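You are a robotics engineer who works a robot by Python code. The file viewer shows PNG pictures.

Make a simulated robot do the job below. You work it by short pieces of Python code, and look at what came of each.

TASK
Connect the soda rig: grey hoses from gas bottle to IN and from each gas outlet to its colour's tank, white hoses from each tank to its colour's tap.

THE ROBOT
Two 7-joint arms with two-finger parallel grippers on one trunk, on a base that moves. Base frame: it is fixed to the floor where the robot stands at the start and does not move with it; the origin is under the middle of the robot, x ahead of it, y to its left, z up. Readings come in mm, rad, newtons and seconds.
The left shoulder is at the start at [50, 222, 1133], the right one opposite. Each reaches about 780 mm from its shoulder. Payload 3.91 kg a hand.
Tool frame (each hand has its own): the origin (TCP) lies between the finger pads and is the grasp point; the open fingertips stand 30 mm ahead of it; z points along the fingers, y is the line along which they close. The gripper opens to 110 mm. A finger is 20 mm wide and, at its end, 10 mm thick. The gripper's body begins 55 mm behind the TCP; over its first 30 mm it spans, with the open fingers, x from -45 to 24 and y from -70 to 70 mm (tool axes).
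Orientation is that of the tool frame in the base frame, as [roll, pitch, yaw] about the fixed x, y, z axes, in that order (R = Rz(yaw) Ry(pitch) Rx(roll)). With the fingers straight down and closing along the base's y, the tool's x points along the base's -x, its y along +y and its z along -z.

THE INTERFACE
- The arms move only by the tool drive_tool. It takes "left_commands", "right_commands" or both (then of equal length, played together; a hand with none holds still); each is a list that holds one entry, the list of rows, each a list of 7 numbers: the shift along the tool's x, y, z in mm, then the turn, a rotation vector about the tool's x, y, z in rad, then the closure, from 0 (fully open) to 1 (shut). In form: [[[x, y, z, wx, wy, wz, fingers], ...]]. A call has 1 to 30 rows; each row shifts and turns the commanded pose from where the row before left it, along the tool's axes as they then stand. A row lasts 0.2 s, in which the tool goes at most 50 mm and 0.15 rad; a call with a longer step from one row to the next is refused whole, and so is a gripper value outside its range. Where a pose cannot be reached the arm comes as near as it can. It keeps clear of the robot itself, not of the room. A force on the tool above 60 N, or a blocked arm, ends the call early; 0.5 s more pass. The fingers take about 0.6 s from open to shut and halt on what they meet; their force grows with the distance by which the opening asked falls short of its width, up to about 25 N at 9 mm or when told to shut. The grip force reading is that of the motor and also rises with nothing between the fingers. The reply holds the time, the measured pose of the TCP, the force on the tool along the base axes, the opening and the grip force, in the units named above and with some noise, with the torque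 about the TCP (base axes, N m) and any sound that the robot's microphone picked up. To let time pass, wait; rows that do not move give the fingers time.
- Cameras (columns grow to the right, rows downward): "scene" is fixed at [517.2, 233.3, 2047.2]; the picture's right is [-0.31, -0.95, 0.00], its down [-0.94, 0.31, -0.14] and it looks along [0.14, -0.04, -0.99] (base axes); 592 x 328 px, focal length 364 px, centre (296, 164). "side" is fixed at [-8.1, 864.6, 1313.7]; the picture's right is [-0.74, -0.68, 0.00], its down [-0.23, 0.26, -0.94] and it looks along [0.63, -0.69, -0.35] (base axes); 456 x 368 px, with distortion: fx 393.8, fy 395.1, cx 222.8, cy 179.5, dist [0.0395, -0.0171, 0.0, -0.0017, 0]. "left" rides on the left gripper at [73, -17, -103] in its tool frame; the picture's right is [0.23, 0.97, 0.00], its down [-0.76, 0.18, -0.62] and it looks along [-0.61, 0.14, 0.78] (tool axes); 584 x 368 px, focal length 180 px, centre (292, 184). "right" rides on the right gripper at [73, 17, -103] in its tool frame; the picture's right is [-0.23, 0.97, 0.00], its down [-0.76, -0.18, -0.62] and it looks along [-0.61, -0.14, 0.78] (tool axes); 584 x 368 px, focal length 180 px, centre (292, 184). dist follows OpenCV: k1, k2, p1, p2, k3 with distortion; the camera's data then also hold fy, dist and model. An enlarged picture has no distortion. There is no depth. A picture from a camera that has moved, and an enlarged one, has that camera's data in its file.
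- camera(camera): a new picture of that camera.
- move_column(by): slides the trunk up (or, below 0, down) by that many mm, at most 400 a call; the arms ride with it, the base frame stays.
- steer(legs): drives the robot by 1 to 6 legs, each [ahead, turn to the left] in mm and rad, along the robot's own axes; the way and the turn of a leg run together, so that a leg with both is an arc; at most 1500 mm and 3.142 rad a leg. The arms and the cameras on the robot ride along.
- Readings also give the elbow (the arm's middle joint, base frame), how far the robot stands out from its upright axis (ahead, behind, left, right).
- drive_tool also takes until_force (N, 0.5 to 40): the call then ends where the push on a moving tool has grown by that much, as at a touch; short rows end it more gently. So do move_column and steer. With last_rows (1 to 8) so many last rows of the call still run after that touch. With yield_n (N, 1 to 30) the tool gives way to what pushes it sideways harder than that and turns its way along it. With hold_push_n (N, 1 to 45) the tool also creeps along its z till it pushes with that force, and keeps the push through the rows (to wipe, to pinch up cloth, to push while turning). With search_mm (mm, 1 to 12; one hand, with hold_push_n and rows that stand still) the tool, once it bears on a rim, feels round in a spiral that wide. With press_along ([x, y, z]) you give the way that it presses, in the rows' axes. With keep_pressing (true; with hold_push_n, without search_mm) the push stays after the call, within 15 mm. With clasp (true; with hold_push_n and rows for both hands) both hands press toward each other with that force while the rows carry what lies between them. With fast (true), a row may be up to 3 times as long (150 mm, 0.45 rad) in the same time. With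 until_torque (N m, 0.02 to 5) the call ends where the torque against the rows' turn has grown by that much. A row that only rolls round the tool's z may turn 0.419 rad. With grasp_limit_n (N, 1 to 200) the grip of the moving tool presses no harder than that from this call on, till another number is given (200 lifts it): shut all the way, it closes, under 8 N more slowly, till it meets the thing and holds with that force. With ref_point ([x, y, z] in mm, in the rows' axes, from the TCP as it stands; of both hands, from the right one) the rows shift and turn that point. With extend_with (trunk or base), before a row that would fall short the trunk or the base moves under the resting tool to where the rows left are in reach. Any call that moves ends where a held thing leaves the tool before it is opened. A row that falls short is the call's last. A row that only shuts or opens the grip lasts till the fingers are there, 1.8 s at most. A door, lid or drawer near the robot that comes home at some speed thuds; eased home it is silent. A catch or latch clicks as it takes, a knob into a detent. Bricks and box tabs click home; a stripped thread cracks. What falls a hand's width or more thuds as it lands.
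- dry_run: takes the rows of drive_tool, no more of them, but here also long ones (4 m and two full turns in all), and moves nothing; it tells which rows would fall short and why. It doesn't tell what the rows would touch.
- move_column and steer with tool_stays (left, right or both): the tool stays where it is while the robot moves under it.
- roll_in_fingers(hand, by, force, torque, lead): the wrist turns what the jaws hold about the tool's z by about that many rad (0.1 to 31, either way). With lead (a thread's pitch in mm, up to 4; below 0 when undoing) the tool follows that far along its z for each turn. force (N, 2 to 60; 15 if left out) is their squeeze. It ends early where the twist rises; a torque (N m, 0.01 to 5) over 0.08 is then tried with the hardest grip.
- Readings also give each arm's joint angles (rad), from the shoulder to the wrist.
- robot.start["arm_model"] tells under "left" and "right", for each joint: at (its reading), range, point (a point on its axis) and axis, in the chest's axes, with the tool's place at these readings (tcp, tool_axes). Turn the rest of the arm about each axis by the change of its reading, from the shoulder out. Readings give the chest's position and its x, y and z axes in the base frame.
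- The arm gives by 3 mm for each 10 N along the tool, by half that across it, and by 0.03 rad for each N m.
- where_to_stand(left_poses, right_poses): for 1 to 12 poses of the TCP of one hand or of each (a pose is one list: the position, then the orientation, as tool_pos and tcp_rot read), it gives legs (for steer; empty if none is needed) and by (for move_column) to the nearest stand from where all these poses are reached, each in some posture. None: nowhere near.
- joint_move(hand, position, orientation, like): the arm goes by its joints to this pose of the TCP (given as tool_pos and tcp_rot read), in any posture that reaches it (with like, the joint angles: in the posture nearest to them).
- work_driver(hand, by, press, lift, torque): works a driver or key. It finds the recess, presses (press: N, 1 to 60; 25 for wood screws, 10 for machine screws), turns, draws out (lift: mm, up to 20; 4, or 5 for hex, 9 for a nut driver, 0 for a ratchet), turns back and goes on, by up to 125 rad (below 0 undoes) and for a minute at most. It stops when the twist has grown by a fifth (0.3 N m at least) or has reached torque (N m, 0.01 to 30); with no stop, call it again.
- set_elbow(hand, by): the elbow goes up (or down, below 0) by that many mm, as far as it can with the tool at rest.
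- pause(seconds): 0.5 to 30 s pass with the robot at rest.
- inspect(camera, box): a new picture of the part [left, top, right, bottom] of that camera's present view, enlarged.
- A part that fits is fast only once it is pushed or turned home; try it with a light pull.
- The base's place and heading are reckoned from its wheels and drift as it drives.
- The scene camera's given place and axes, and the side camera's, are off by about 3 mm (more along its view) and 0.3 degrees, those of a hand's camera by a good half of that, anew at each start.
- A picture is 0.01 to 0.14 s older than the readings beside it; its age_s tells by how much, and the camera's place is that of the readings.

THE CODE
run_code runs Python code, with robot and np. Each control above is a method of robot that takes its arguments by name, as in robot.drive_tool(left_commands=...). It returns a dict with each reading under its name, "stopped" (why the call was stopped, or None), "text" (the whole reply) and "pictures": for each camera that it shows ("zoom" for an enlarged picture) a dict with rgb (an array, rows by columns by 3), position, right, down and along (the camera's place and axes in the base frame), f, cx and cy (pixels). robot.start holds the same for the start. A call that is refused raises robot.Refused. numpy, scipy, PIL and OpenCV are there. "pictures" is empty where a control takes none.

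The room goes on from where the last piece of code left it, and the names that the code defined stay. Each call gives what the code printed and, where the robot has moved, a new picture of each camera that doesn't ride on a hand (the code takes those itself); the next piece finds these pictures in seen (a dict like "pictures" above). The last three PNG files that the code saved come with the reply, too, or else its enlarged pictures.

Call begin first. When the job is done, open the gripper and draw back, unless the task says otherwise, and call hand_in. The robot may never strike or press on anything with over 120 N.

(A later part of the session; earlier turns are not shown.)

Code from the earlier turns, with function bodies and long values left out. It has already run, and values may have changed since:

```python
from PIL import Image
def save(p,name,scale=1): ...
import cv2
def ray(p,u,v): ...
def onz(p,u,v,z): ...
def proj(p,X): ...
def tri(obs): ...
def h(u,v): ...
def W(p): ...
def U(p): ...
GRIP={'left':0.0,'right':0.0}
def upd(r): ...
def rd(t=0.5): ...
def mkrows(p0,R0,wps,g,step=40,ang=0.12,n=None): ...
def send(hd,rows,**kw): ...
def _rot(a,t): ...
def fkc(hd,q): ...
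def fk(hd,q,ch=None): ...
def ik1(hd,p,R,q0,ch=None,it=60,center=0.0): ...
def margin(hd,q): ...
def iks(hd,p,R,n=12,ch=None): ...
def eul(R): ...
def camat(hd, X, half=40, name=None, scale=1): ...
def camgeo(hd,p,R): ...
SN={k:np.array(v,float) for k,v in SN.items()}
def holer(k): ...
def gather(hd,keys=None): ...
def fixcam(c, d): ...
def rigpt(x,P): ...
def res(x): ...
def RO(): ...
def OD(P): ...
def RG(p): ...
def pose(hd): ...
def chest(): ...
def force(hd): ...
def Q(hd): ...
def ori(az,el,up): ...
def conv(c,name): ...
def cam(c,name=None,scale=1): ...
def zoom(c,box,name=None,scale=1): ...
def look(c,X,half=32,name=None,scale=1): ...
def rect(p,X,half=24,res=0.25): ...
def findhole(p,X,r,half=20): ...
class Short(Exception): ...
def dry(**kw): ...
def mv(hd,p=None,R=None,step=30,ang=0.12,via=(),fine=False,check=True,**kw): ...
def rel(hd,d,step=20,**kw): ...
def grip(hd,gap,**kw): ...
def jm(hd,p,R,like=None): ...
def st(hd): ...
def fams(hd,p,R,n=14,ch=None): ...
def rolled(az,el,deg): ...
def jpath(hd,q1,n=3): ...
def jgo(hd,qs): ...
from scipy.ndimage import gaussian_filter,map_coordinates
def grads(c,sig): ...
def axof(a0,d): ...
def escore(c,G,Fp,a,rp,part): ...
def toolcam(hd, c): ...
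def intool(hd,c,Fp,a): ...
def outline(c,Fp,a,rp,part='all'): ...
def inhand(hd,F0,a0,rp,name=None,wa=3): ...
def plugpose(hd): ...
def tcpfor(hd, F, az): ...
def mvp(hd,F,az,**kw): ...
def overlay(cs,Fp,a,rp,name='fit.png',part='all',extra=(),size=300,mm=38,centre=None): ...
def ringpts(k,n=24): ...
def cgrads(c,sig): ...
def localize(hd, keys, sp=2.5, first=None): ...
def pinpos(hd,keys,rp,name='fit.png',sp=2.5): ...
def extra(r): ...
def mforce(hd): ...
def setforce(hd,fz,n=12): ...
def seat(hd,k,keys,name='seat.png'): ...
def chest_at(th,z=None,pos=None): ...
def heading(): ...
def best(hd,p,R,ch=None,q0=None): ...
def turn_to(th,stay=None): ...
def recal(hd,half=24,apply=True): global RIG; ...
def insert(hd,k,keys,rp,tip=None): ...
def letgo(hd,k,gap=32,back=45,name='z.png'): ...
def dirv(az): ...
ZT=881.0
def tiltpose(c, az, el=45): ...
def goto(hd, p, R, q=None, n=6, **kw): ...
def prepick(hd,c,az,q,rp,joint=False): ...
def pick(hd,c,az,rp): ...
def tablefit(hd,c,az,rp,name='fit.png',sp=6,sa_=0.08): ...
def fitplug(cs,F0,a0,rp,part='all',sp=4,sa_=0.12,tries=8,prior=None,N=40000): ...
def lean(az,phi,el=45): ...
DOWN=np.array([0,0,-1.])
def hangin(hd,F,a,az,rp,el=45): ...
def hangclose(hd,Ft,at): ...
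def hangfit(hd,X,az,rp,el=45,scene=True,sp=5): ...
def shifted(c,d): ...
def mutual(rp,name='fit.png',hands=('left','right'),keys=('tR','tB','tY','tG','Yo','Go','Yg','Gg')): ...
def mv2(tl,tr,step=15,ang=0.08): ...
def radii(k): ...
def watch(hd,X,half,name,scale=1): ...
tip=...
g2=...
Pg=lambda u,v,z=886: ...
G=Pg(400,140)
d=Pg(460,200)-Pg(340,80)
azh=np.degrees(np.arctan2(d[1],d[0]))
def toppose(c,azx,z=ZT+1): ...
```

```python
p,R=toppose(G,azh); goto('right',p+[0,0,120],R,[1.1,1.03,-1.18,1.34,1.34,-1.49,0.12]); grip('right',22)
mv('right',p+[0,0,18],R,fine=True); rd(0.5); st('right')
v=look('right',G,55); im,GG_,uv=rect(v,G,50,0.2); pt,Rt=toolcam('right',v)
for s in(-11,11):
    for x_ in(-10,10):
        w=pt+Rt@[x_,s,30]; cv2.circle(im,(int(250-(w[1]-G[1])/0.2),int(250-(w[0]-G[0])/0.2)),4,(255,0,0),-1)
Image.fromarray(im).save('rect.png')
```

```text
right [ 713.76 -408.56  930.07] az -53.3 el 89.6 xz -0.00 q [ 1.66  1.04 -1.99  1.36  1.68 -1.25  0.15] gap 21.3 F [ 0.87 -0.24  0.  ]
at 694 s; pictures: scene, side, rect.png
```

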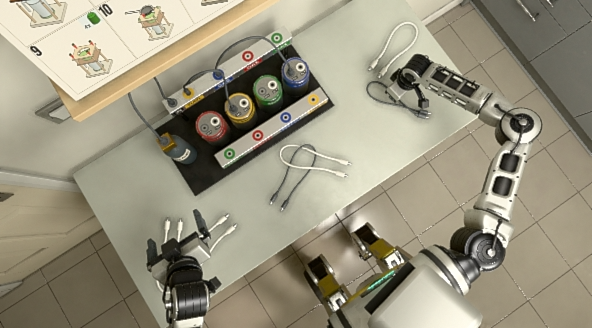

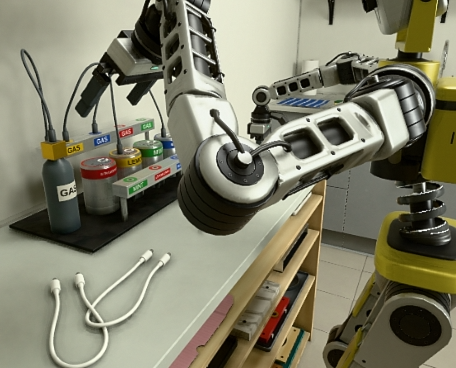

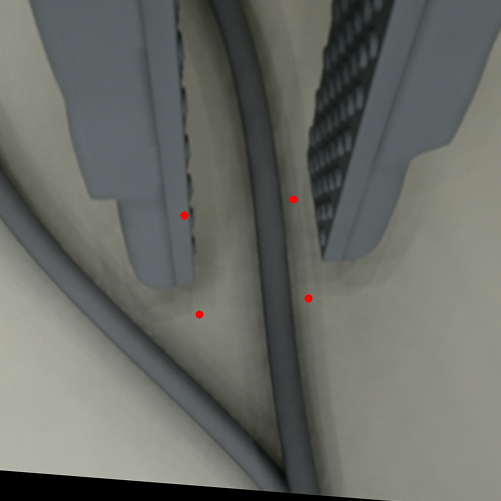

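```python
rel('right',[4,-4,0])
def touchdown(hd,d=24):
    r=upd(robot.drive_tool(**{hd+'_commands':[mkrows(*pose(hd),[(pose(hd)[0]+[0,0,-d],pose(hd)[1])],GRIP[hd],2)]},until_force=2.5)); rel(hd,[0,0,1.2]); print('down',pose(hd)[0],bool(r['stopped']))
touchdown('right'); print(grip('right',0))
p,R=pose('right'); mv('right',p+[0,0,70],R,step=8)
mv('right',[700,-385,965],ori(-80,90,True),step=8,ang=0.06); 
mv('right',[700,-375,915],ori(-80,90,True),step=8); st('right')
grip('right',25); p,R=pose('right'); mv('right',p+[0,0,120],R,step=12)
mv('right',[650,-200,1200],ori(0,60,False))
g2=look('scene',[690,-400,890],38,'g2.png',2)
```

```text
down [ 716.73 -411.67  912.97] True
5.1
right [ 699.44 -376.61  916.47] az -129.8 el 89.7 xz 0.00 q [ 1.61  1.04 -1.94  1.48  1.62 -1.24 -1.33] gap 5.1 F [-0.1  -1.11  1.  ]
at 715 s; pictures: scene, side, g2.png
```

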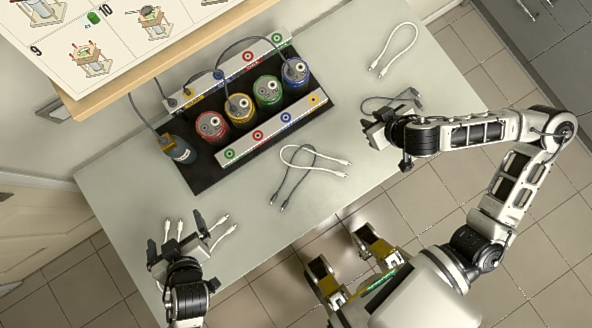

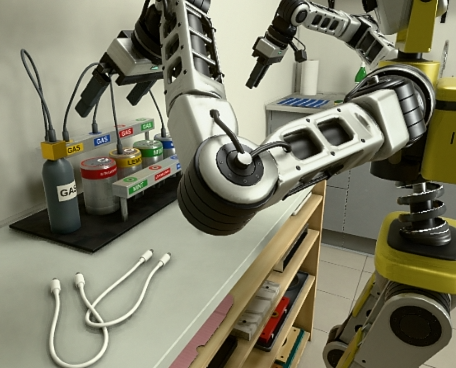

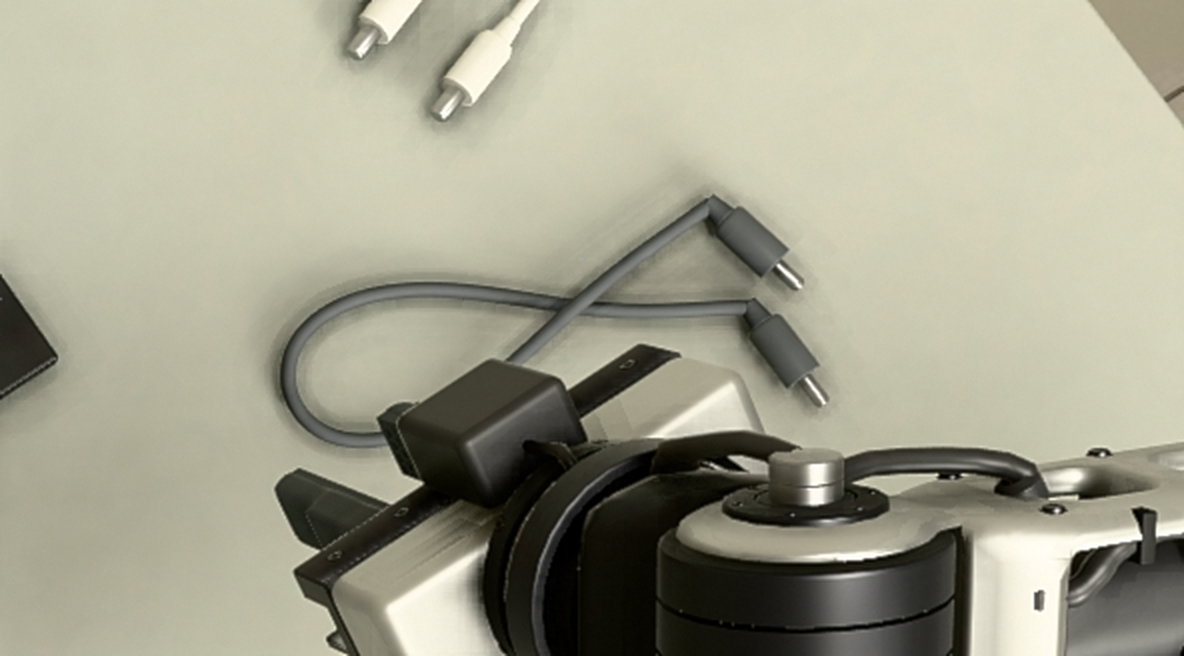

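```python
def px2plug(pic,c,t,s=2):
    f=(lambda a:h(*a)) if s==2 else (lambda a:a)
    C=onz(pic,*f(c),ZT+7.5); T_=onz(pic,*f(t),ZT+7.5); return C,float(np.degrees(np.arctan2(*(T_-C)[1::-1])))
c,az=px2plug(g2,(753,241),(799,286)); print(c,az)
def toppick(hd,c,az,rp,flip=False,q=None):
    azx=az+(180 if flip else 0); p,R=toppose(c,azx); goto(hd,p+[0,0,130],R,q); grip(hd,32)
    mv(hd,p+[0,0,25],R,fine=True); rd(0.5)
    c,az=tablefit(hd,c,az,rp); v=cam(hd); pt,Rt=toolcam(hd,v); d=c-pt; d[2]=0
    p,R=pose(hd); mv(hd,p+d,toppose(c,az+(180 if flip else 0))[1]); touchdown(hd,32); g=grip(hd,0); print('gap',g)
    if not 11<g<16: raise Short('bad grip')
    return c,az
c,az=toppick('right',c,az,3.0,q=[1.66,1.04,-1.99,1.36,1.68,-1.25,0.15])
p,R=pose('right'); mv('right',p+[0,0,50],R,step=8)
mv('right',[745,-500,960],ori(-70,90,True),step=8,ang=0.06); mv('right',[745,-505,922],ori(-70,90,True),step=8); touchdown('right',14)
grip('right',32); p,R=pose('right'); mv('right',p+[0,0,100],R,step=12); st('right')
look('right',[700,-430,890],110,'r.png',1);
```

```text
[ 683.94 -473.38  888.5 ] -170.68474762693833
plug [ 686.02 -474.47  888.5 ] az -167.3 az-slope 0.01 0.26
Traceback (most recent call last):
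  File "code80", line 13, in <module>
    c,az=toppick('right',c,az,3.0,q=[1.66,1.04,-1.99,1.36,1.68,-1.25,0.15])
         ~~~~~~~^^^^^^^^^^^^^^^^^^^^^^^^^^^^^^^^^^^^^^^^^^^^^^^^^^^^^^^^^^^
  File "code80", line 9, in toppick
    c,az=tablefit(hd,c,az,rp); v=cam(hd); pt,Rt=toolcam(hd,v); d=c-pt; d[2]=0
         ~~~~~~~~^^^^^^^^^^^^
  File "code52", line 29, in tablefit
    if s_<0.42: raise Short('poor fit')
                ^^^^^^^^^^^^^^^^^^^^^^^
Short: poor fit
at 720 s; pictures: scene, side, fit.png
```

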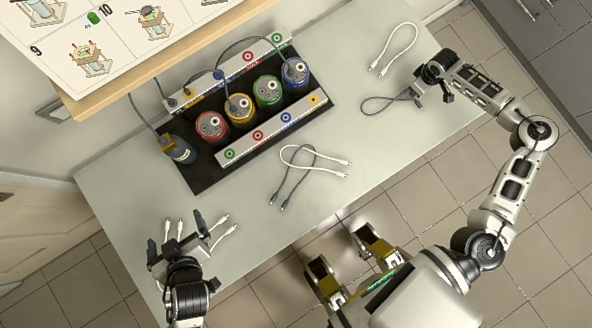

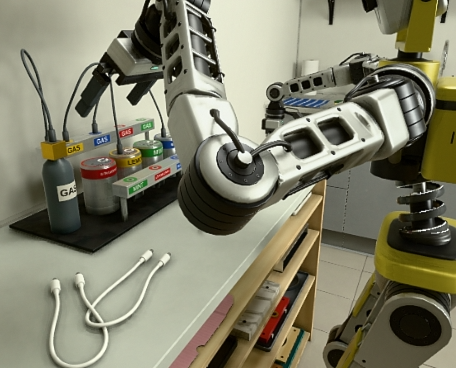

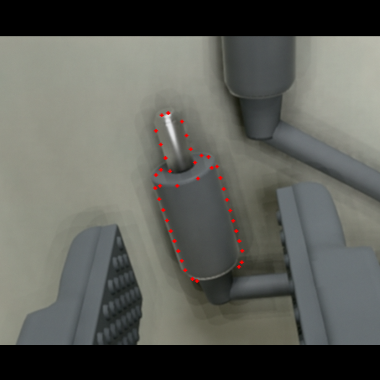

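```python
c=np.array([685.5,-474.0,888.5]); az=-168; pt,Rt=toolcam('right',cam('right')); d=c-pt; d[2]=0; print(d)
p,R=pose('right'); mv('right',p+d,toppose(c,az)[1]); touchdown('right',32); g=grip('right',0); print('gap',g)
assert 11<g<16
p,R=pose('right'); mv('right',p+[0,0,50],R,step=8)
mv('right',[745,-500,960],ori(-70,90,True),step=8,ang=0.06); mv('right',[745,-505,922],ori(-70,90,True),step=8); touchdown('right',14)
grip('right',32); p,R=pose('right'); mv('right',p+[0,0,100],R,step=12); st('right')
look('right',[700,-430,890],110,'r.png',1);
```

```text
[ 1.78 -1.05  0.  ]
down [ 688.59 -473.99  917.37] True
gap 13.7
down [ 746.61 -506.02  919.37] True
right [ 745.38 -504.84 1017.47] az -102.9 el 89.7 xz 0.00 q [ 1.66  0.97 -1.73  0.87  1.66 -1.55 -2.02] gap 31.7 F [-0.79 -0.61  0.2 ]
at 739 s; pictures: scene, side, r.png
```

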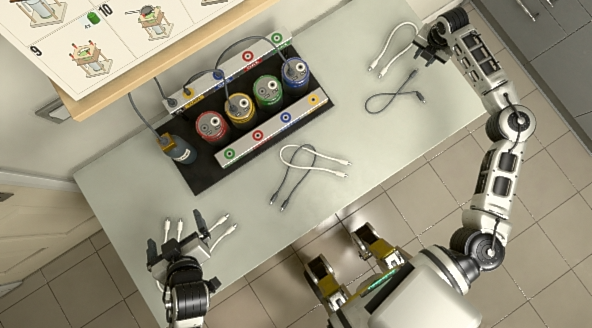

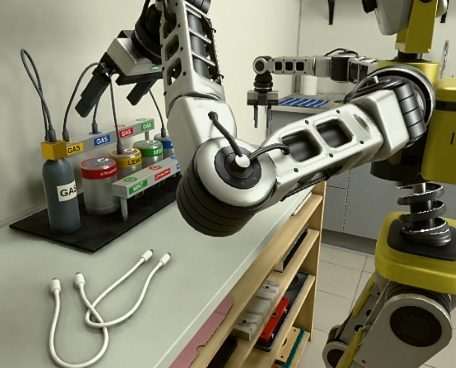

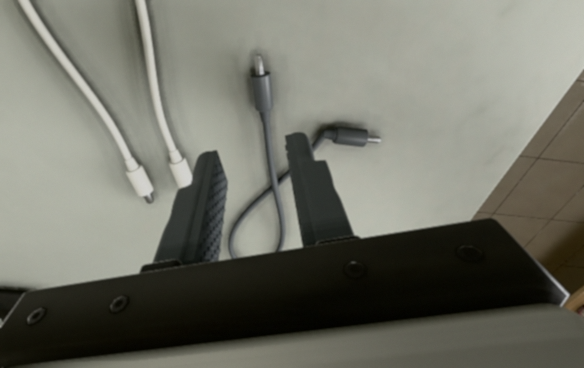

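```python
c,az=prepick('right',(746,-506),-70,[1.65,0.91,-2.13,1.28,0.95,-1.28,-1.21],3.0)
pick('right',c,az,3.0)
p,R=pose('right'); mv('right',p+[-15,60,120],R,step=10)
mv('right',[690,-400,1180],lean(12,85),step=10,ang=0.06)
mv('left',[660,150,1100],ori(-35,45,False))
mv('right',[700,-90,1350],lean(0,55),via=[([680,-380,1330],lean(10,75))],step=12,ang=0.06); rd(3); st('right')
A=look('scene',[740,0,1060],45,'t.png',1)
```

```text
right [ 738.87 -487.65  945.57] az -70.0 el 44.7 xz 0.71 q [ 1.65  1.   -2.09  1.5   0.84 -1.34 -1.16] gap 35.7 F [-0.16 -0.58  0.5 ]
plug [ 735.39 -510.23  888.5 ] az -69.8 az-slope 0.01 0.27
Traceback (most recent call last):
  File "code82", line 2, in <module>
    c,az=prepick('right',(746,-506),-70,[1.65,0.91,-2.13,1.28,0.95,-1.28,-1.21],3.0)
         ~~~~~~~^^^^^^^^^^^^^^^^^^^^^^^^^^^^^^^^^^^^^^^^^^^^^^^^^^^^^^^^^^^^^^^^^^^^
  File "code51", line 20, in prepick
    return tablefit(hd,c,az,rp)
  File "code52", line 29, in tablefit
    if s_<0.42: raise Short('poor fit')
                ^^^^^^^^^^^^^^^^^^^^^^^
Short: poor fit
at 745 s; pictures: scene, side, fit.png
```

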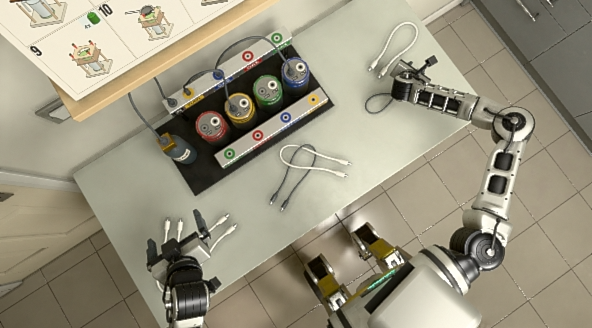

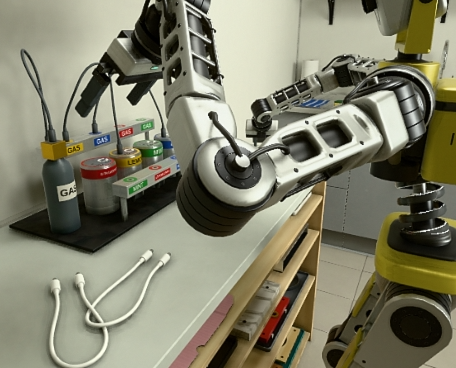

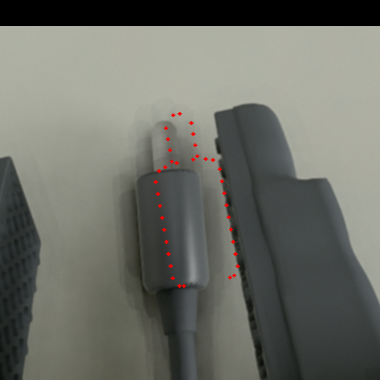

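```python
def grads(c,sig):
    im=np.sqrt(np.asarray(c['rgb'],float)+8); L_=im.mean(2)*1.3; C_=(im[...,2]-0.5*(im[...,0]+im[...,1]))*4
    return [(gaussian_filter(L_,sig,order=o)+1j*gaussian_filter(C_,sig,order=o))*sig for o in((0,1),(1,0))]
c,az=tablefit('right',(741,-509),-75,3.0,sp=5,sa_=0.1)
```

```text
plug [ 740.63 -507.37  888.5 ] az -75.4 az-slope 0.01 0.51
at 745 s; pictures: fit.png
```

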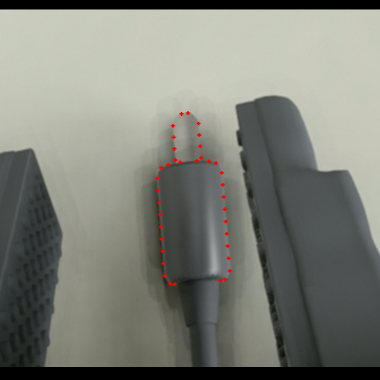

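```python
pick('right',c,az,3.0)
p,R=pose('right'); mv('right',p+[-15,60,120],R,step=10)
mv('right',[690,-400,1180],lean(12,85),step=10,ang=0.06)
mv('left',[660,150,1100],ori(-35,45,False))
mv('right',[700,-90,1350],lean(0,55),via=[([680,-380,1330],lean(10,75))],step=12,ang=0.06); rd(3); st('right')
A=look('scene',[740,0,1060],45,'t.png',1); B=cam('left','l.png',1)
```

```text
plug [ 740.24 -506.97  888.5 ] az -75.0 az-slope 0.01 0.62
corner z 880.3 True
gap 13.3 24.9
right [ 695.99  -89.56 1348.67] az -39.3 el 23.7 xz -0.40 q [ 2.49  0.16 -1.87  1.59  1.37 -1.88  0.69] gap 13.3 F [-0.03 -0.1  -0.8 ]
at 778 s; pictures: scene, side, f2.png, t.png, l.png
```

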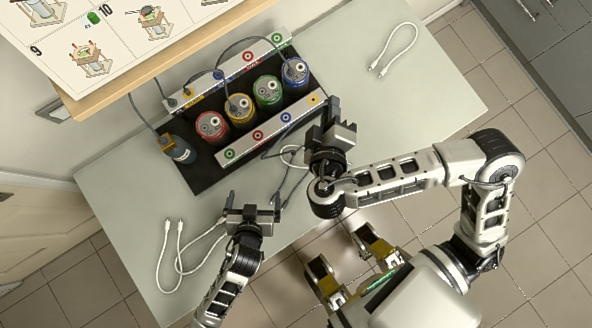

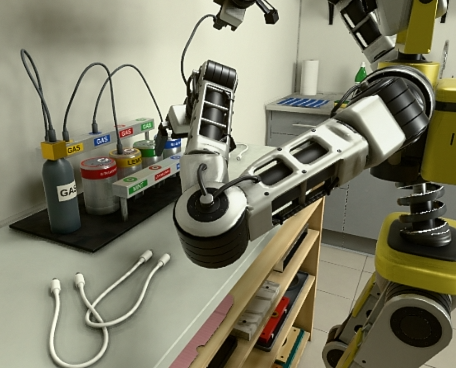

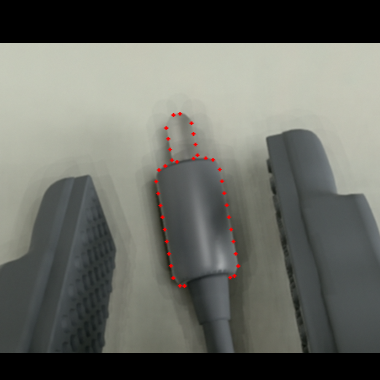

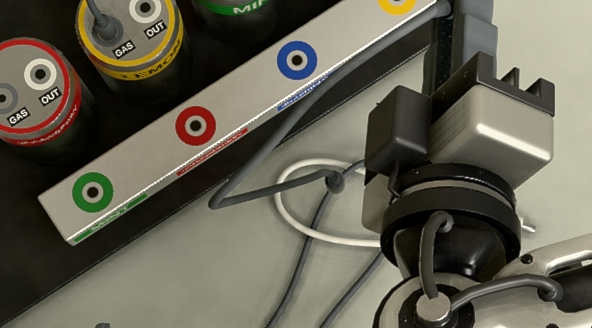

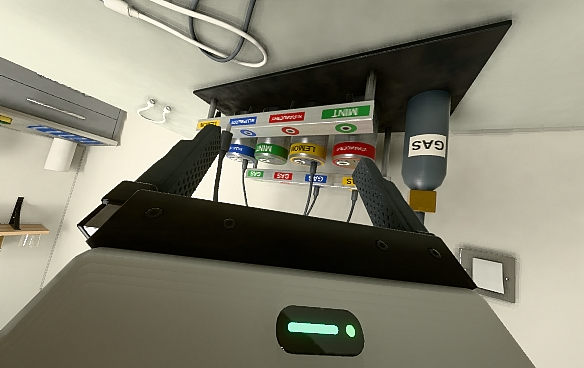

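```python
def hangfit(hd,X,az,rp,el=45,sp=6):
    R=ori(az,el,False); s=1 if hd=='left' else -1; grip(hd,110)
    mv(hd,X-R@[0,0,20]-55*dirv(az),R,step=20); rd(1); v=look(hd,X,42); A=look('scene',X,28)
    pr=lambda F,b:5*np.sum((b-DOWN)**2)
    f1=fitplug([v],X+13*DOWN,DOWN,rp,sp=[sp*0.6,sp*0.6,sp*1.6],sa_=0.02,prior=pr,tries=4)
    Y,e=tri([(v,*proj(v,f1[0]-13*DOWN)),(A,*proj(A,X))]); Y=Y+13*DOWN
    f2=fitplug([A],Y,DOWN,rp,sp=[1.5,1.5,0.3],sa_=0.01,prior=lambda F,b:pr(F,b)+0.05*(F[2]-Y[2])**2+0.004*np.sum((F-Y)**2),tries=3,N=8000)
    Z_,e2=tri([(v,*proj(v,f1[0])),(A,*proj(A,f2[0]))]); o,d=ray(v,*proj(v,f1[0])); F=o+d*((Z_-o)@d)
    print('hang',F,'single',f1[0],round(f1[2],2),round(f2[2],2),e,e2)
    Image.fromarray(np.hstack([overlay([v],F,DOWN,rp,None,size=260),overlay([A],f2[0],DOWN,rp,None,size=260)])).save('f1.png')
    if f1[2]<0.45 or max(e2)>3: raise Short('poor fit')
    return F,DOWN.copy()
def take2(hd,X,az,rp):
    F,a=hangfit(hd,X,az,rp); F3,a3,Ft,at,s_=hangin(hd,F,a,az,rp)
    if not(s_>0.5 and np.linalg.norm(F3-F)<6): raise Short('check the hang')
    hangclose(hd,Ft,at)
def pair(rp,first='left',**kw):
    ot='right' if first=='left' else 'left'; s=1 if first=='left' else -1
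    mvp(first,[765,80*s,1090],-35*s,step=12)
    mvp(ot,[765,-80*s,1090],35*s,via=[([745,-90*s,1280],lean(5*s,20*s))],step=15,ang=0.08); rd(1)
    mutual(rp,**kw)
X,e=tri([(A,335,181),(B,225,135)]); print(X,e)
take2('left',X,-20,3.0); pair(3.0)
```

```text
[ 723.07  -14.58 1034.46] [9.2, 9.2]
hang [ 716.69   -7.5  1032.05] single [ 723.73   -9.11 1030.5 ] 0.84 0.52 [2.5, 2.5] [1.1, 1.1]
in [ 2.2  -1.24 -0.01] [12.98 -0.02 33.8 ] [ 0.72 -0.01  0.69] 0.83 clear 4.8
gap 12.9
loc left [-0.67  0.88  0.74] {'tR': 0.99, 'tB': 0.98, 'tY': 0.95, 'tG': 0.92, 'Yo': 0.97, 'Go': 0.98, 'Yg': 0.26, 'Gg': 0.67}
loc right [-0.67  2.41  1.7 ] {'tR': 0.94, 'tB': 0.95, 'tY': 0.87, 'tG': 0.91, 'Yo': 0.76, 'Go': 0.9, 'Yg': 0.19, 'Gg': 0.5}
left in hand [13.95 -0.5  33.82] [0.71 0.02 0.71] angle 44.8 0.81 0.78 clear 5.5 dis [-0.22 -0.52 -0.3 ]
right in hand [ 8.12 -0.43 35.32] [0.72 0.01 0.7 ] angle 44.1 0.84 0.72 clear 2.3 dis [ 0.2  -0.34  0.44]
at 807 s; pictures: scene, side, f1.png, f2.png, fit.png
```

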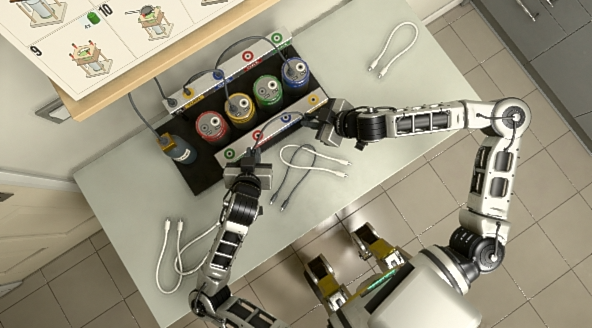

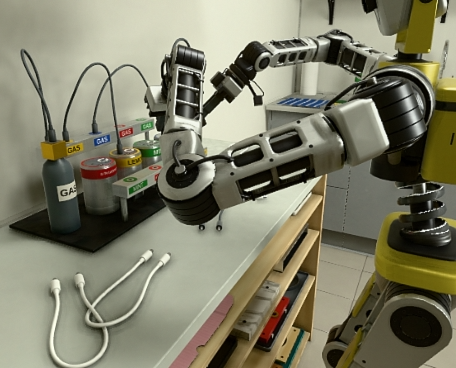

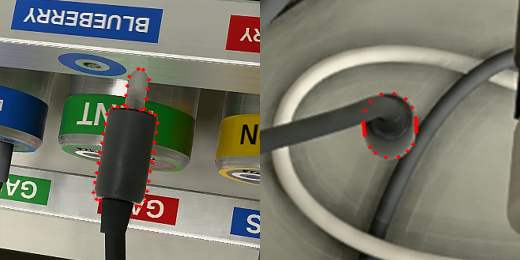

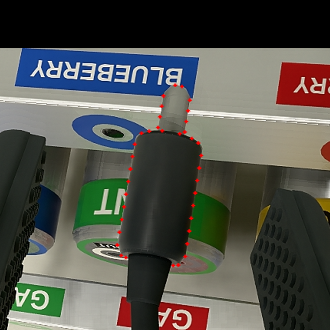

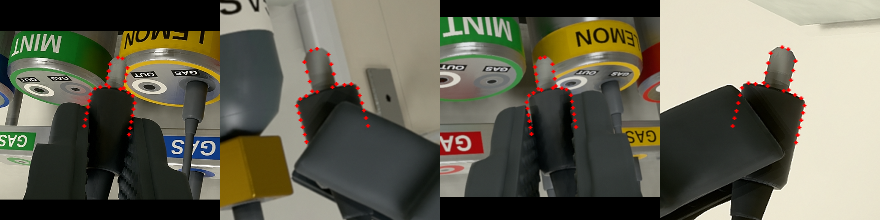

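```python
def tiltpose(c,az,el=45):
    R=ori(az,el,True); corner=np.array([c[0],c[1],ZT+0.8])-5.3*dirv(az); return corner-R@[-10,0,30],R
for th in(25,32,40): print(th,[best('right',*tcpfor('right',SN['gR']+[0,0,25],az),chest_at(th)) for az in(-5,-18)])
mv2(tcpfor('left',[840,165,1085],-10),tcpfor('right',[780,-40,1100],15))
mvp('left',SN['Rg']+[0,0,13.3+30],-10,step=12); rd(1); st('left')
tip,a=pinpos('left',['Rg','Ro','Yo'],3.0,sp=3)
if insert('left','Rg',['Ro','Yo'],3.0,tip):
    letgo('left','Rg'); mv('left',[700,300,1200],ori(-10,45,False),step=20)
look('scene',[900,50,1150],55,'t.png',1);
```

```text
25 [array([ 1.43,  0.66, -1.11,  1.1 ,  0.67, -1.34,  0.88]), array([ 1.46,  0.54, -1.13,  0.96,  0.56, -1.45,  1.06])]
32 [array([ 1.39,  0.89, -1.11,  1.27,  0.7 , -1.37,  0.94]), array([ 1.43,  0.78, -1.15,  1.16,  0.61, -1.51,  1.12])]
40 [array([ 1.33,  1.15, -1.07,  1.43,  0.75, -1.39,  0.99]), array([ 1.39,  1.04, -1.14,  1.33,  0.65, -1.54,  1.17])]
left [ 906.94  167.7  1093.37] az -10.9 el 44.7 xz -0.71 q [ 1.22  0.4  -0.81  1.24  0.73 -1.26  0.4 ] gap 12.9 F [-0.23 -0.45 -0.8 ]
loc left [-1.22  0.    1.76] {'Rg': 0.94, 'Ro': 0.91, 'Yo': 0.84}
tip-socket [-0.52  3.12 30.25] axis [ 0.  0. -1.]
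loc left [-1.33  2.12  1.34] {'Rg': 0.92, 'Ro': 0.93, 'Yo': 0.86}
tip-socket [ 0.27 -0.16  8.07] axis [ 0.  0. -1.]
touch at depth 6.7 {'stopped in row 11 (left hand)': "the force on the tool changed by as much as was asked; the commanded pose now lies on the row's line, as far along as the tool got"}
6.7/3 6.9/6 8.8/7 9.3/8 9.6/9 9.0/11 9.4/12 14.2/10['snap'] 15.2/12 15.3/13 lat [0.37 3.11]
snap True depth 14.3 [ 0.76 -0.26  0.61]
at 841 s; pictures: scene, side, f1.png, z.png, t.png
```

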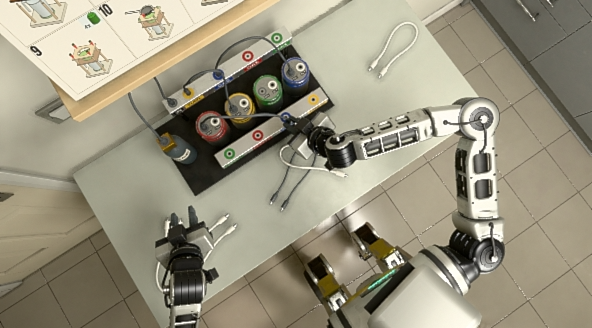

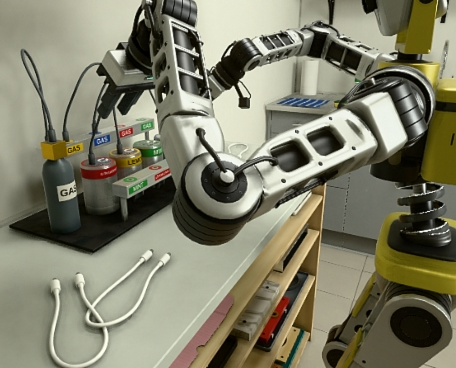

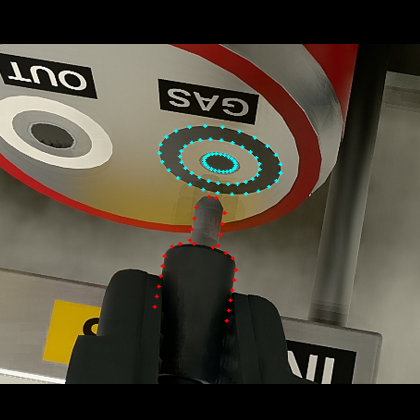

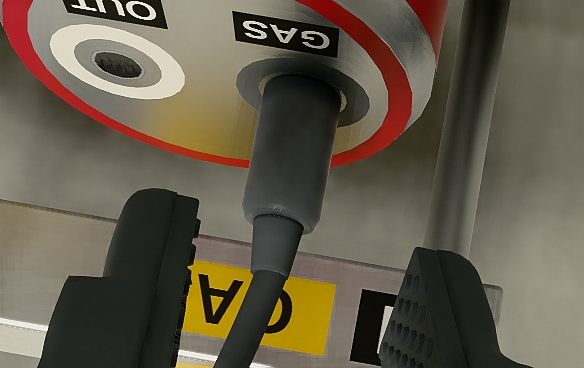

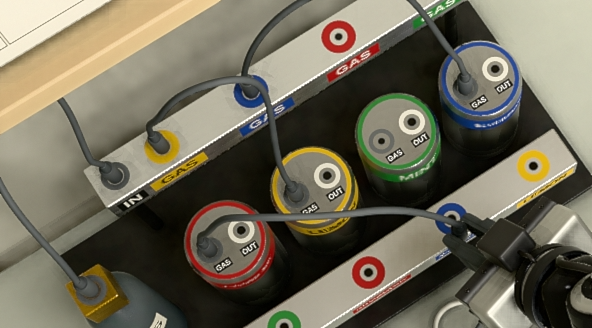

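```python
mvp('right',[820,-20,1100],0,step=12)
turn_to(32,'right'); recal('right')
mvp('right',[900,-25,1088],-15,step=10); rd(0.5); st('right')
look('scene',[950,-20,1150],50,'t1.png',1); look('side',[950,-20,1130],55,'s1.png',1)
mvp('right',[965,-41,1086],-15,step=6); rd(0.5); st('right')
look('scene',[950,-20,1150],50,'t2.png',1);
```

```text
turn None 31.9 [ 226.38   -0.27 1202.27]
recal right [-0.63 -4.02 -1.21] yaw -0.19 deg ['Ro', 'Yo', 'Gg', 'Go', 'Bo', 'tB', 'tY'] med res 0.03 max 0.09
right [ 882.6   -19.12 1117.97] az -15.4 el 44.0 xz -0.72 q [ 1.97  0.93 -1.94  1.75  0.99 -1.53  1.63] gap 13.2 F [-0.47  0.55  0.  ]
right [ 944.99  -33.26 1115.27] az -15.9 el 44.1 xz -0.72 q [ 1.93  0.89 -1.95  1.48  1.   -1.38  1.47] gap 13.2 F [-0.69  0.5  -0.8 ]
at 855 s; pictures: scene, side, t1.png, s1.png, t2.png
```

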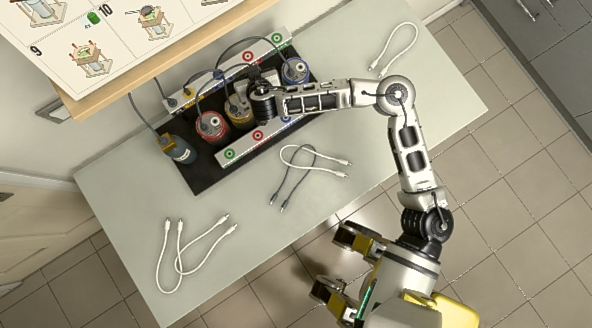

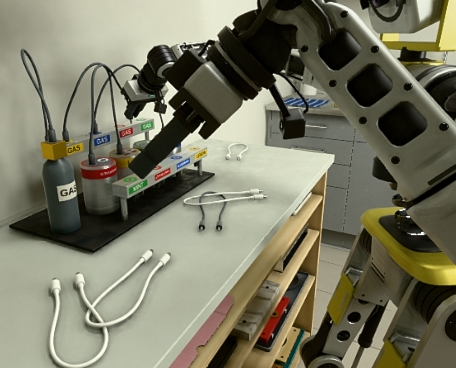

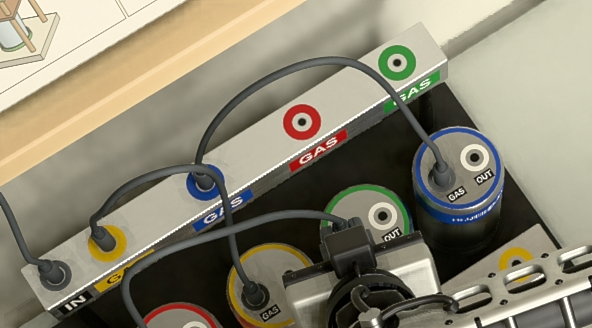

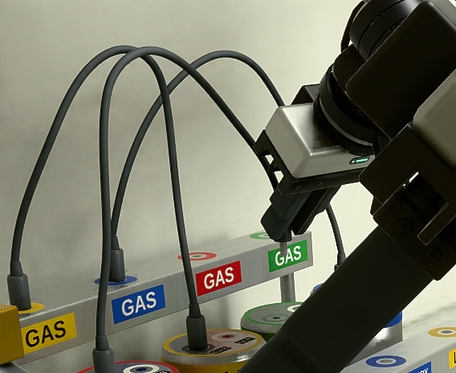

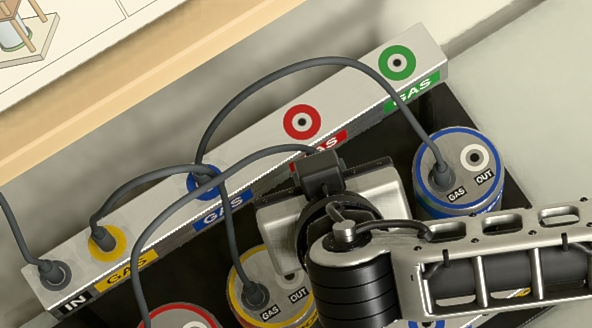

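```python
mvp('right',SN['gR']+[0,0,13.3+14],-15,step=5,fine=True); rd(1); st('right')
look('scene',[970,-20,1150],50,'t2.png',1); look('side',[970,-20,1130],55,'s1.png',1)
tip,a=pinpos('right',['gR','gG','gB'],3.0,sp=3)
```

```text
right [1001.1   -51.36 1114.27] az -16.1 el 44.1 xz -0.72 q [ 1.89  0.82 -1.97  1.2   1.06 -1.23  1.3 ] gap 13.2 F [0.95 0.05 1.  ]
loc right [-0.51 -1.55  0.92] {'gR': 0.96, 'gG': 0.85, 'gB': 0.41}
tip-socket [-0.66 -2.81 13.82] axis [-0. -0. -1.]
at 859 s; pictures: scene, side, t2.png, s1.png, fit.png
```

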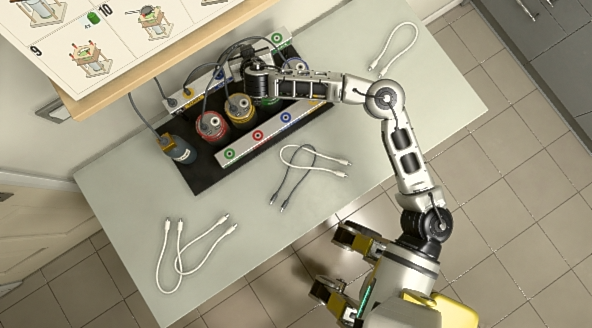

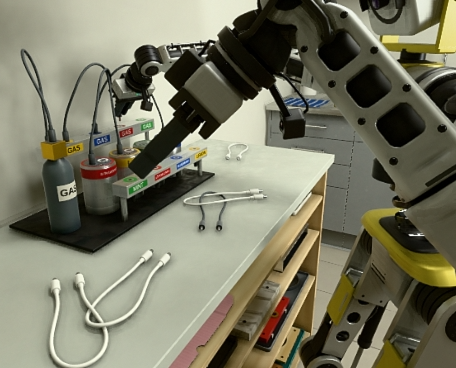

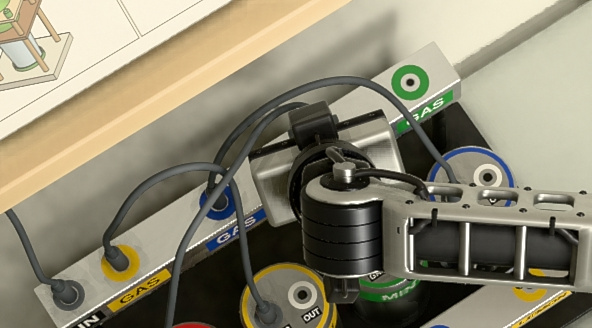

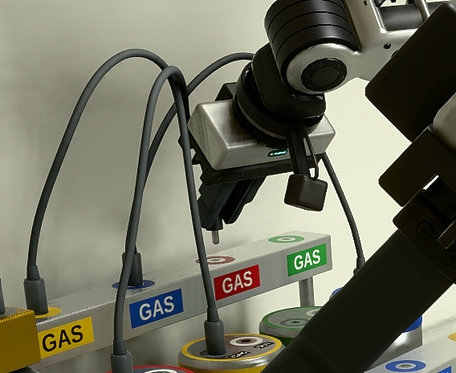

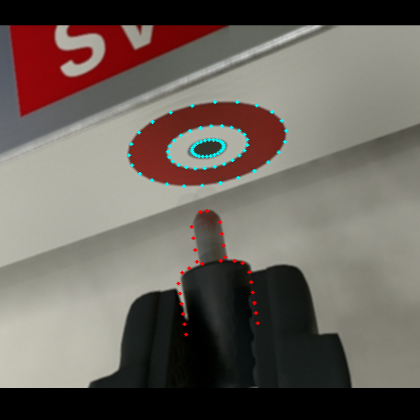

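```python
def letgo_level(hd,k,az,dist=140,rise=20,gap=30):
    grip(hd,gap); p,R=pose(hd); mv(hd,p-45*dirv(az)+[0,0,rise*0.6],R,step=6); look(hd,SN[k]+[0,0,15],36,'z.png',1)
    mv(hd,p-dist*dirv(az)+[0,0,rise],R,step=10)
if insert('right','gR',['gG','gB'],3.0,tip):
    letgo_level('right','gR',-15,170); mv('right',[720,-60,1200],ori(10,45,False),step=20)
    turn_to(0); grip('right',110); mv('right',[700,-220,1180],ori(10,55,False)); recal('right')
    mv('right',[600,-380,1200],ori(0,55,False))
    look('scene',[950,20,1150],60,'t.png',1); g5=look('scene',[670,-10,890],40,'g5.png',1)
```

```text
loc right [ 0.67 -1.62  1.25] {'gR': 0.96, 'gG': 0.79, 'gB': 0.36}
tip-socket [-0.25  0.33  8.51] axis [ 0.  0. -1.]
touch at depth 7.5 {'stopped in row 11 (right hand)': "the force on the tool changed by as much as was asked; the commanded pose now lies on the row's line, as far along as the tool got"}
7.4/3 7.5/6 9.1/8 9.5/10 10.2/11 10.7/12 14.1/10['snap'] 14.2/13 14.4/15 lat [-0.2  -2.96]
snap True depth 14.0 [ 0.47 -0.04  0.7 ]
turn None 0.8 [ 228.67    1.54 1200.37]
recal right [-0.37  4.4  -0.23] yaw 0.27 deg ['gG', 'Yo', 'Go', 'Bo', 'tG', 'tR', 'tB', 'tY'] med res 0.06 max 0.20
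at 892 s; pictures: scene, side, z.png, t.png, g5.png
```

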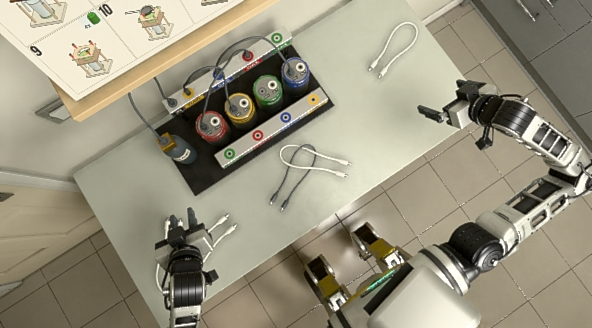

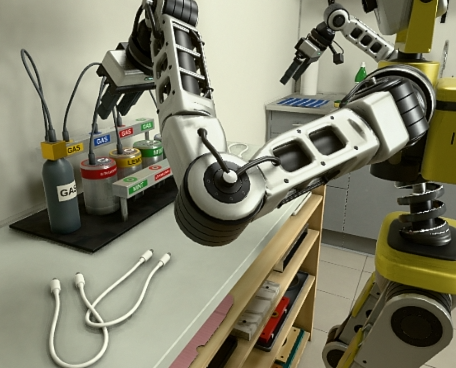

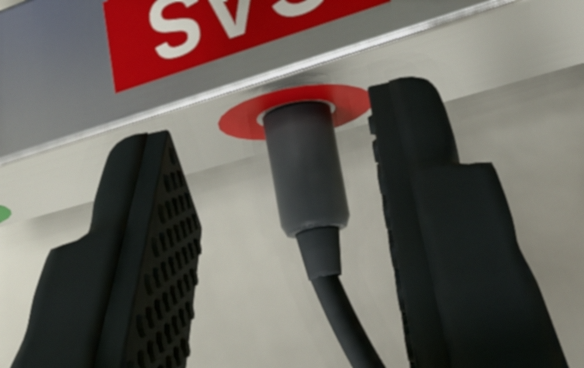

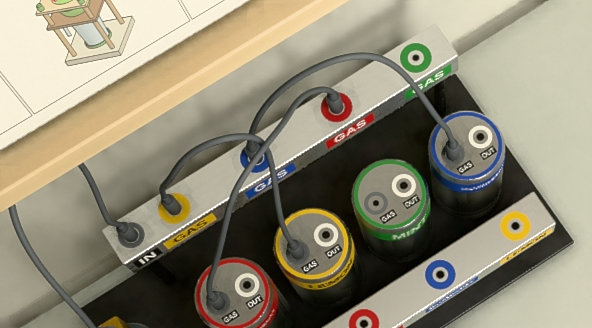

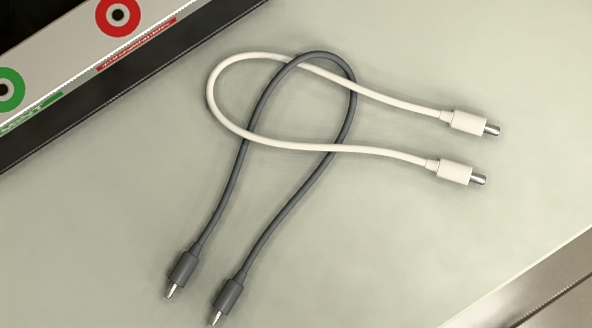

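```python
c,az=px2plug(g5,(455,172),(486,180),1); print(c,az)
def toppick(hd,c,az,rp,flip=False,q=None):
    azx=az+(180 if flip else 0); p,R=toppose(c,azx); goto(hd,p+[0,0,130],R,q); grip(hd,32)
    mv(hd,p+[0,0,25],R,fine=True); rd(0.5)
    c,az=tablefit(hd,c,az,rp,sp=4); v=cam(hd); pt,Rt=toolcam(hd,v); d=c-pt; d[2]=0
    p,R=pose(hd); mv(hd,p+d,toppose(c,az+(180 if flip else 0))[1]); touchdown(hd,32); g=grip(hd,0); print('gap',g)
    if not 11<g<16: raise Short('bad grip')
    return c,az
c,az=toppick('right',c,az,4.0)
p,R=pose('right'); mv('right',[650,-50,1080],R,via=[(p+[0,0,40],R)],step=10); st('right')
look('scene',[670,-10,890],45,'t.png',1)
```

```text
[ 596.18 -111.1   888.5 ] -138.37366094423362
plug [ 599.57 -113.6   888.5 ] az -140.4 az-slope 0.00 0.71
down [ 599.05 -110.11  912.57] True
gap 13.6
right [ 650.51  -49.79 1080.47] az -50.2 el 89.7 xz 0.00 q [ 1.9   0.41 -1.74  1.71  1.86 -1.5   0.58] gap 13.6 F [ 0.12  0.07 -1.2 ]
at 907 s; pictures: scene, side, fit.png, t.png
```

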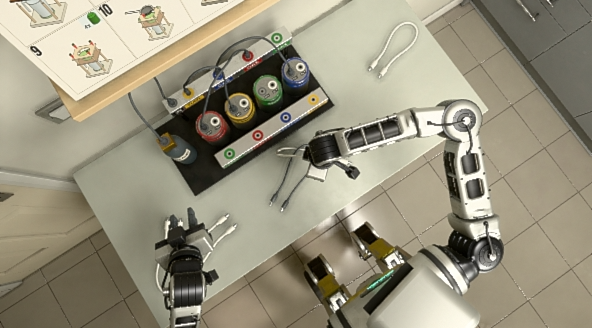

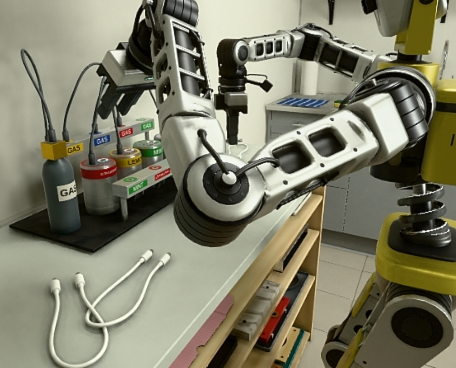

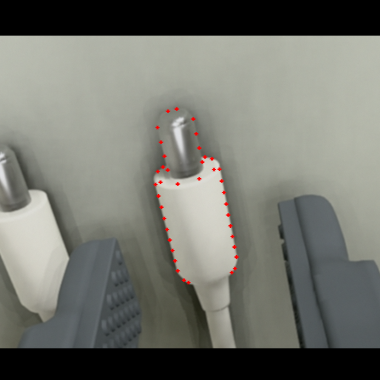

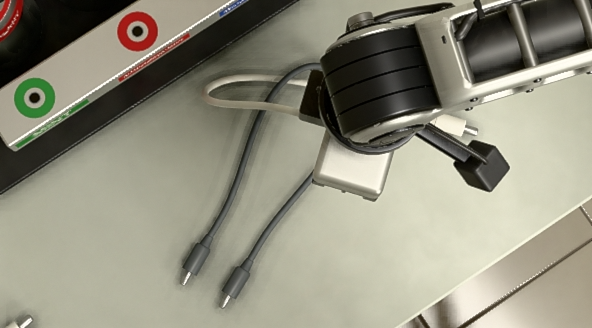

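```python
grip('left',110); mv('left',[640,290,1060],ori(-60,50,False))
mv('right',[670,-10,1220],ori(40,70,False),step=8,ang=0.05); st('right')
watch('left',[690,-30,950],75,'w1.png')
mv('right',[675,0,1320],ori(40,60,False),step=5,ang=0.05); st('right')
watch('left',[690,-30,950],75,'w2.png');
```

```text
right [ 669.74  -11.36 1218.77] az 40.4 el 69.9 xz -0.34 q [ 2.08  0.41 -1.54  1.64  1.86 -1.46  0.59] gap 13.6 F [-0.99  0.17 -0.3 ]
right [ 674.17    1.83 1318.27] az 40.4 el 60.3 xz -0.50 q [ 2.21  0.37 -1.45  1.48  1.9  -1.49  0.53] gap 13.6 F [ 0.99 -0.17  0.1 ]
at 920 s; pictures: scene, side, w1.png, w2.png
```

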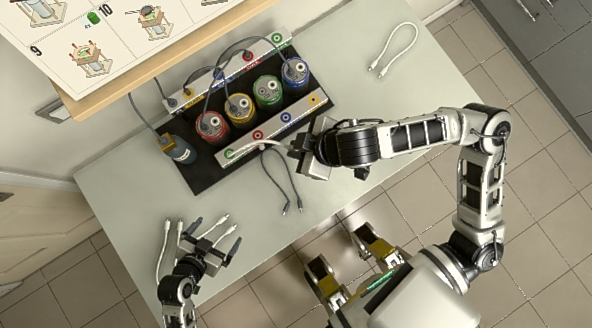

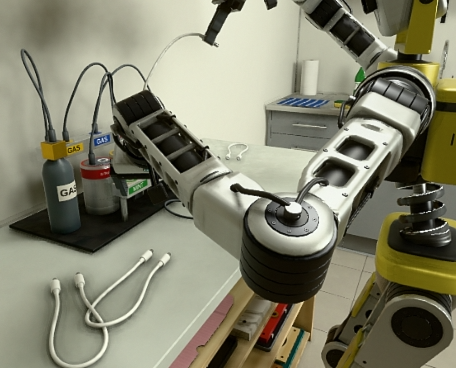

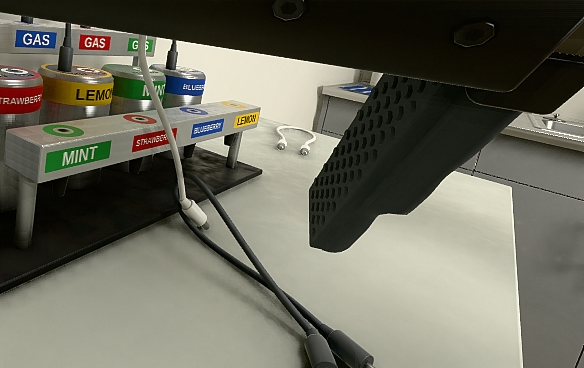

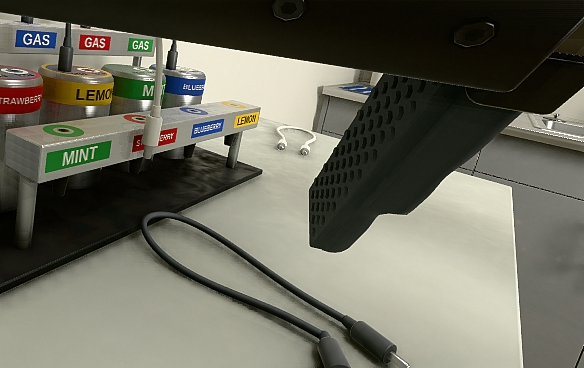

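```python
mv('right',[600,-330,1300],ori(70,65,False),via=[([620,-60,1330],ori(50,60,False))],step=12,ang=0.06); rd(2)
look('scene',[650,-300,900],55,'t1.png',1)
mv('right',[680,-430,1080],ori(100,88,False),step=8,ang=0.06)
mv('right',[740,-500,945],ori(-72,90,True),step=8,ang=0.06); mv('right',[740,-502,922],ori(-72,90,True),step=6); touchdown('right',16)
grip('right',32); p,R=pose('right'); mv('right',p+[0,0,100],R,step=12); st('right')
look('right',[700,-430,890],110,'r.png',1); g5=look('scene',[660,30,890],36,'g5.png',1)
```

```text
down [ 738.04 -501.8   912.17] True
right [ 739.79 -501.15 1011.87] az 80.8 el 89.7 xz -0.00 q [ 1.53  1.03 -1.49  0.96  1.53 -1.59 -1.95] gap 31.5 F [-0.4 -0.3  0.1]
at 951 s; pictures: scene, side, t1.png, r.png, g5.png
```

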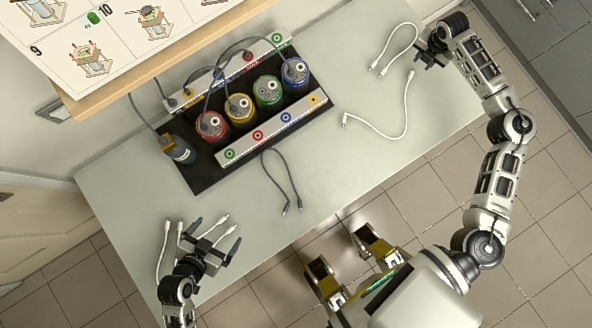

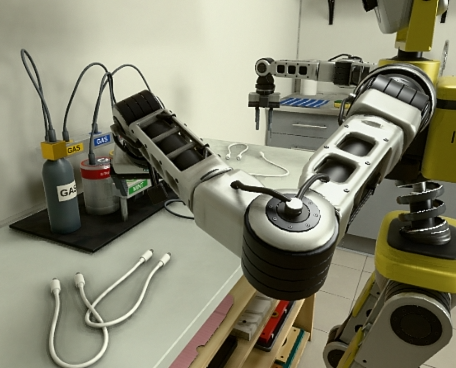

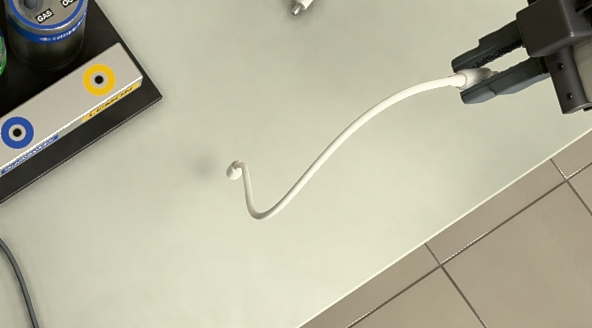

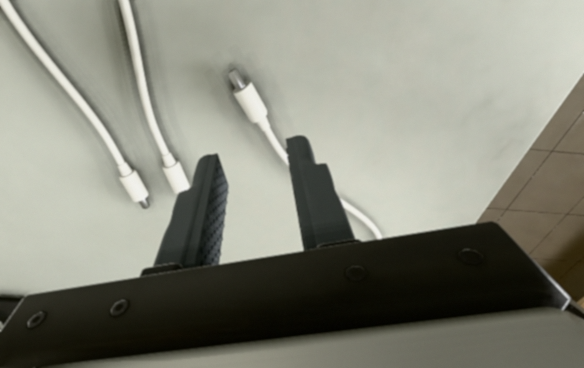

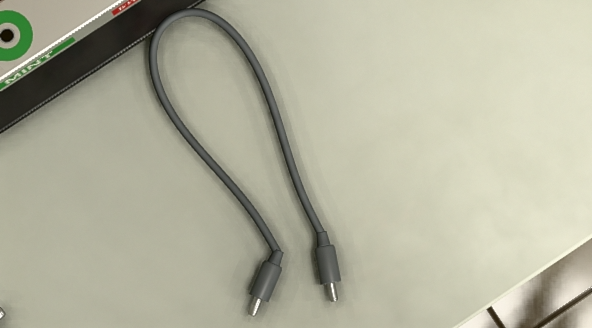

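```python
c,az=px2plug(g5,(266,279),(252,313),1); print(c,az)
mv('left',[640,380,1200],ori(-20,50,False))
goto('right',np.array([620,-200,1150.]),ori(0,70,False),[2.0,0.8,-1.7,1.9,1.7,-1.5,1.0])
c,az=prepick('right',c,az,[1.3,0.3,-1.7,1.4,2.1,-1.1,1.8],3.0)
pick('right',c,az,3.0)
p,R=pose('right'); mv('right',p+[20,-50,150],R,step=10); st('right')
```

```text
[604.08  91.69 888.5 ] 123.92429183751376
right [614.39  75.47 946.47] az 123.7 el 45.1 xz 0.71 q [ 1.26  0.31 -1.53  1.45  2.01 -1.11  1.93] gap 35.4 F [ 0.7  -0.09  0.7 ]
plug [605.68  91.44 888.5 ] az 123.1 az-slope -0.01 0.65
plug [605.08  89.85 888.5 ] az 123.4 az-slope -0.01 0.71
corner z 879.9 True
gap 12.8 24.7
right [ 637.66   23.42 1083.77] az 122.8 el 45.1 xz 0.71 q [ 1.46  0.45 -1.36  1.53  2.15 -1.34  2.05] gap 12.7 F [ 0.23 -0.27 -1.  ]
at 975 s; pictures: scene, side, fit.png, f2.png
```

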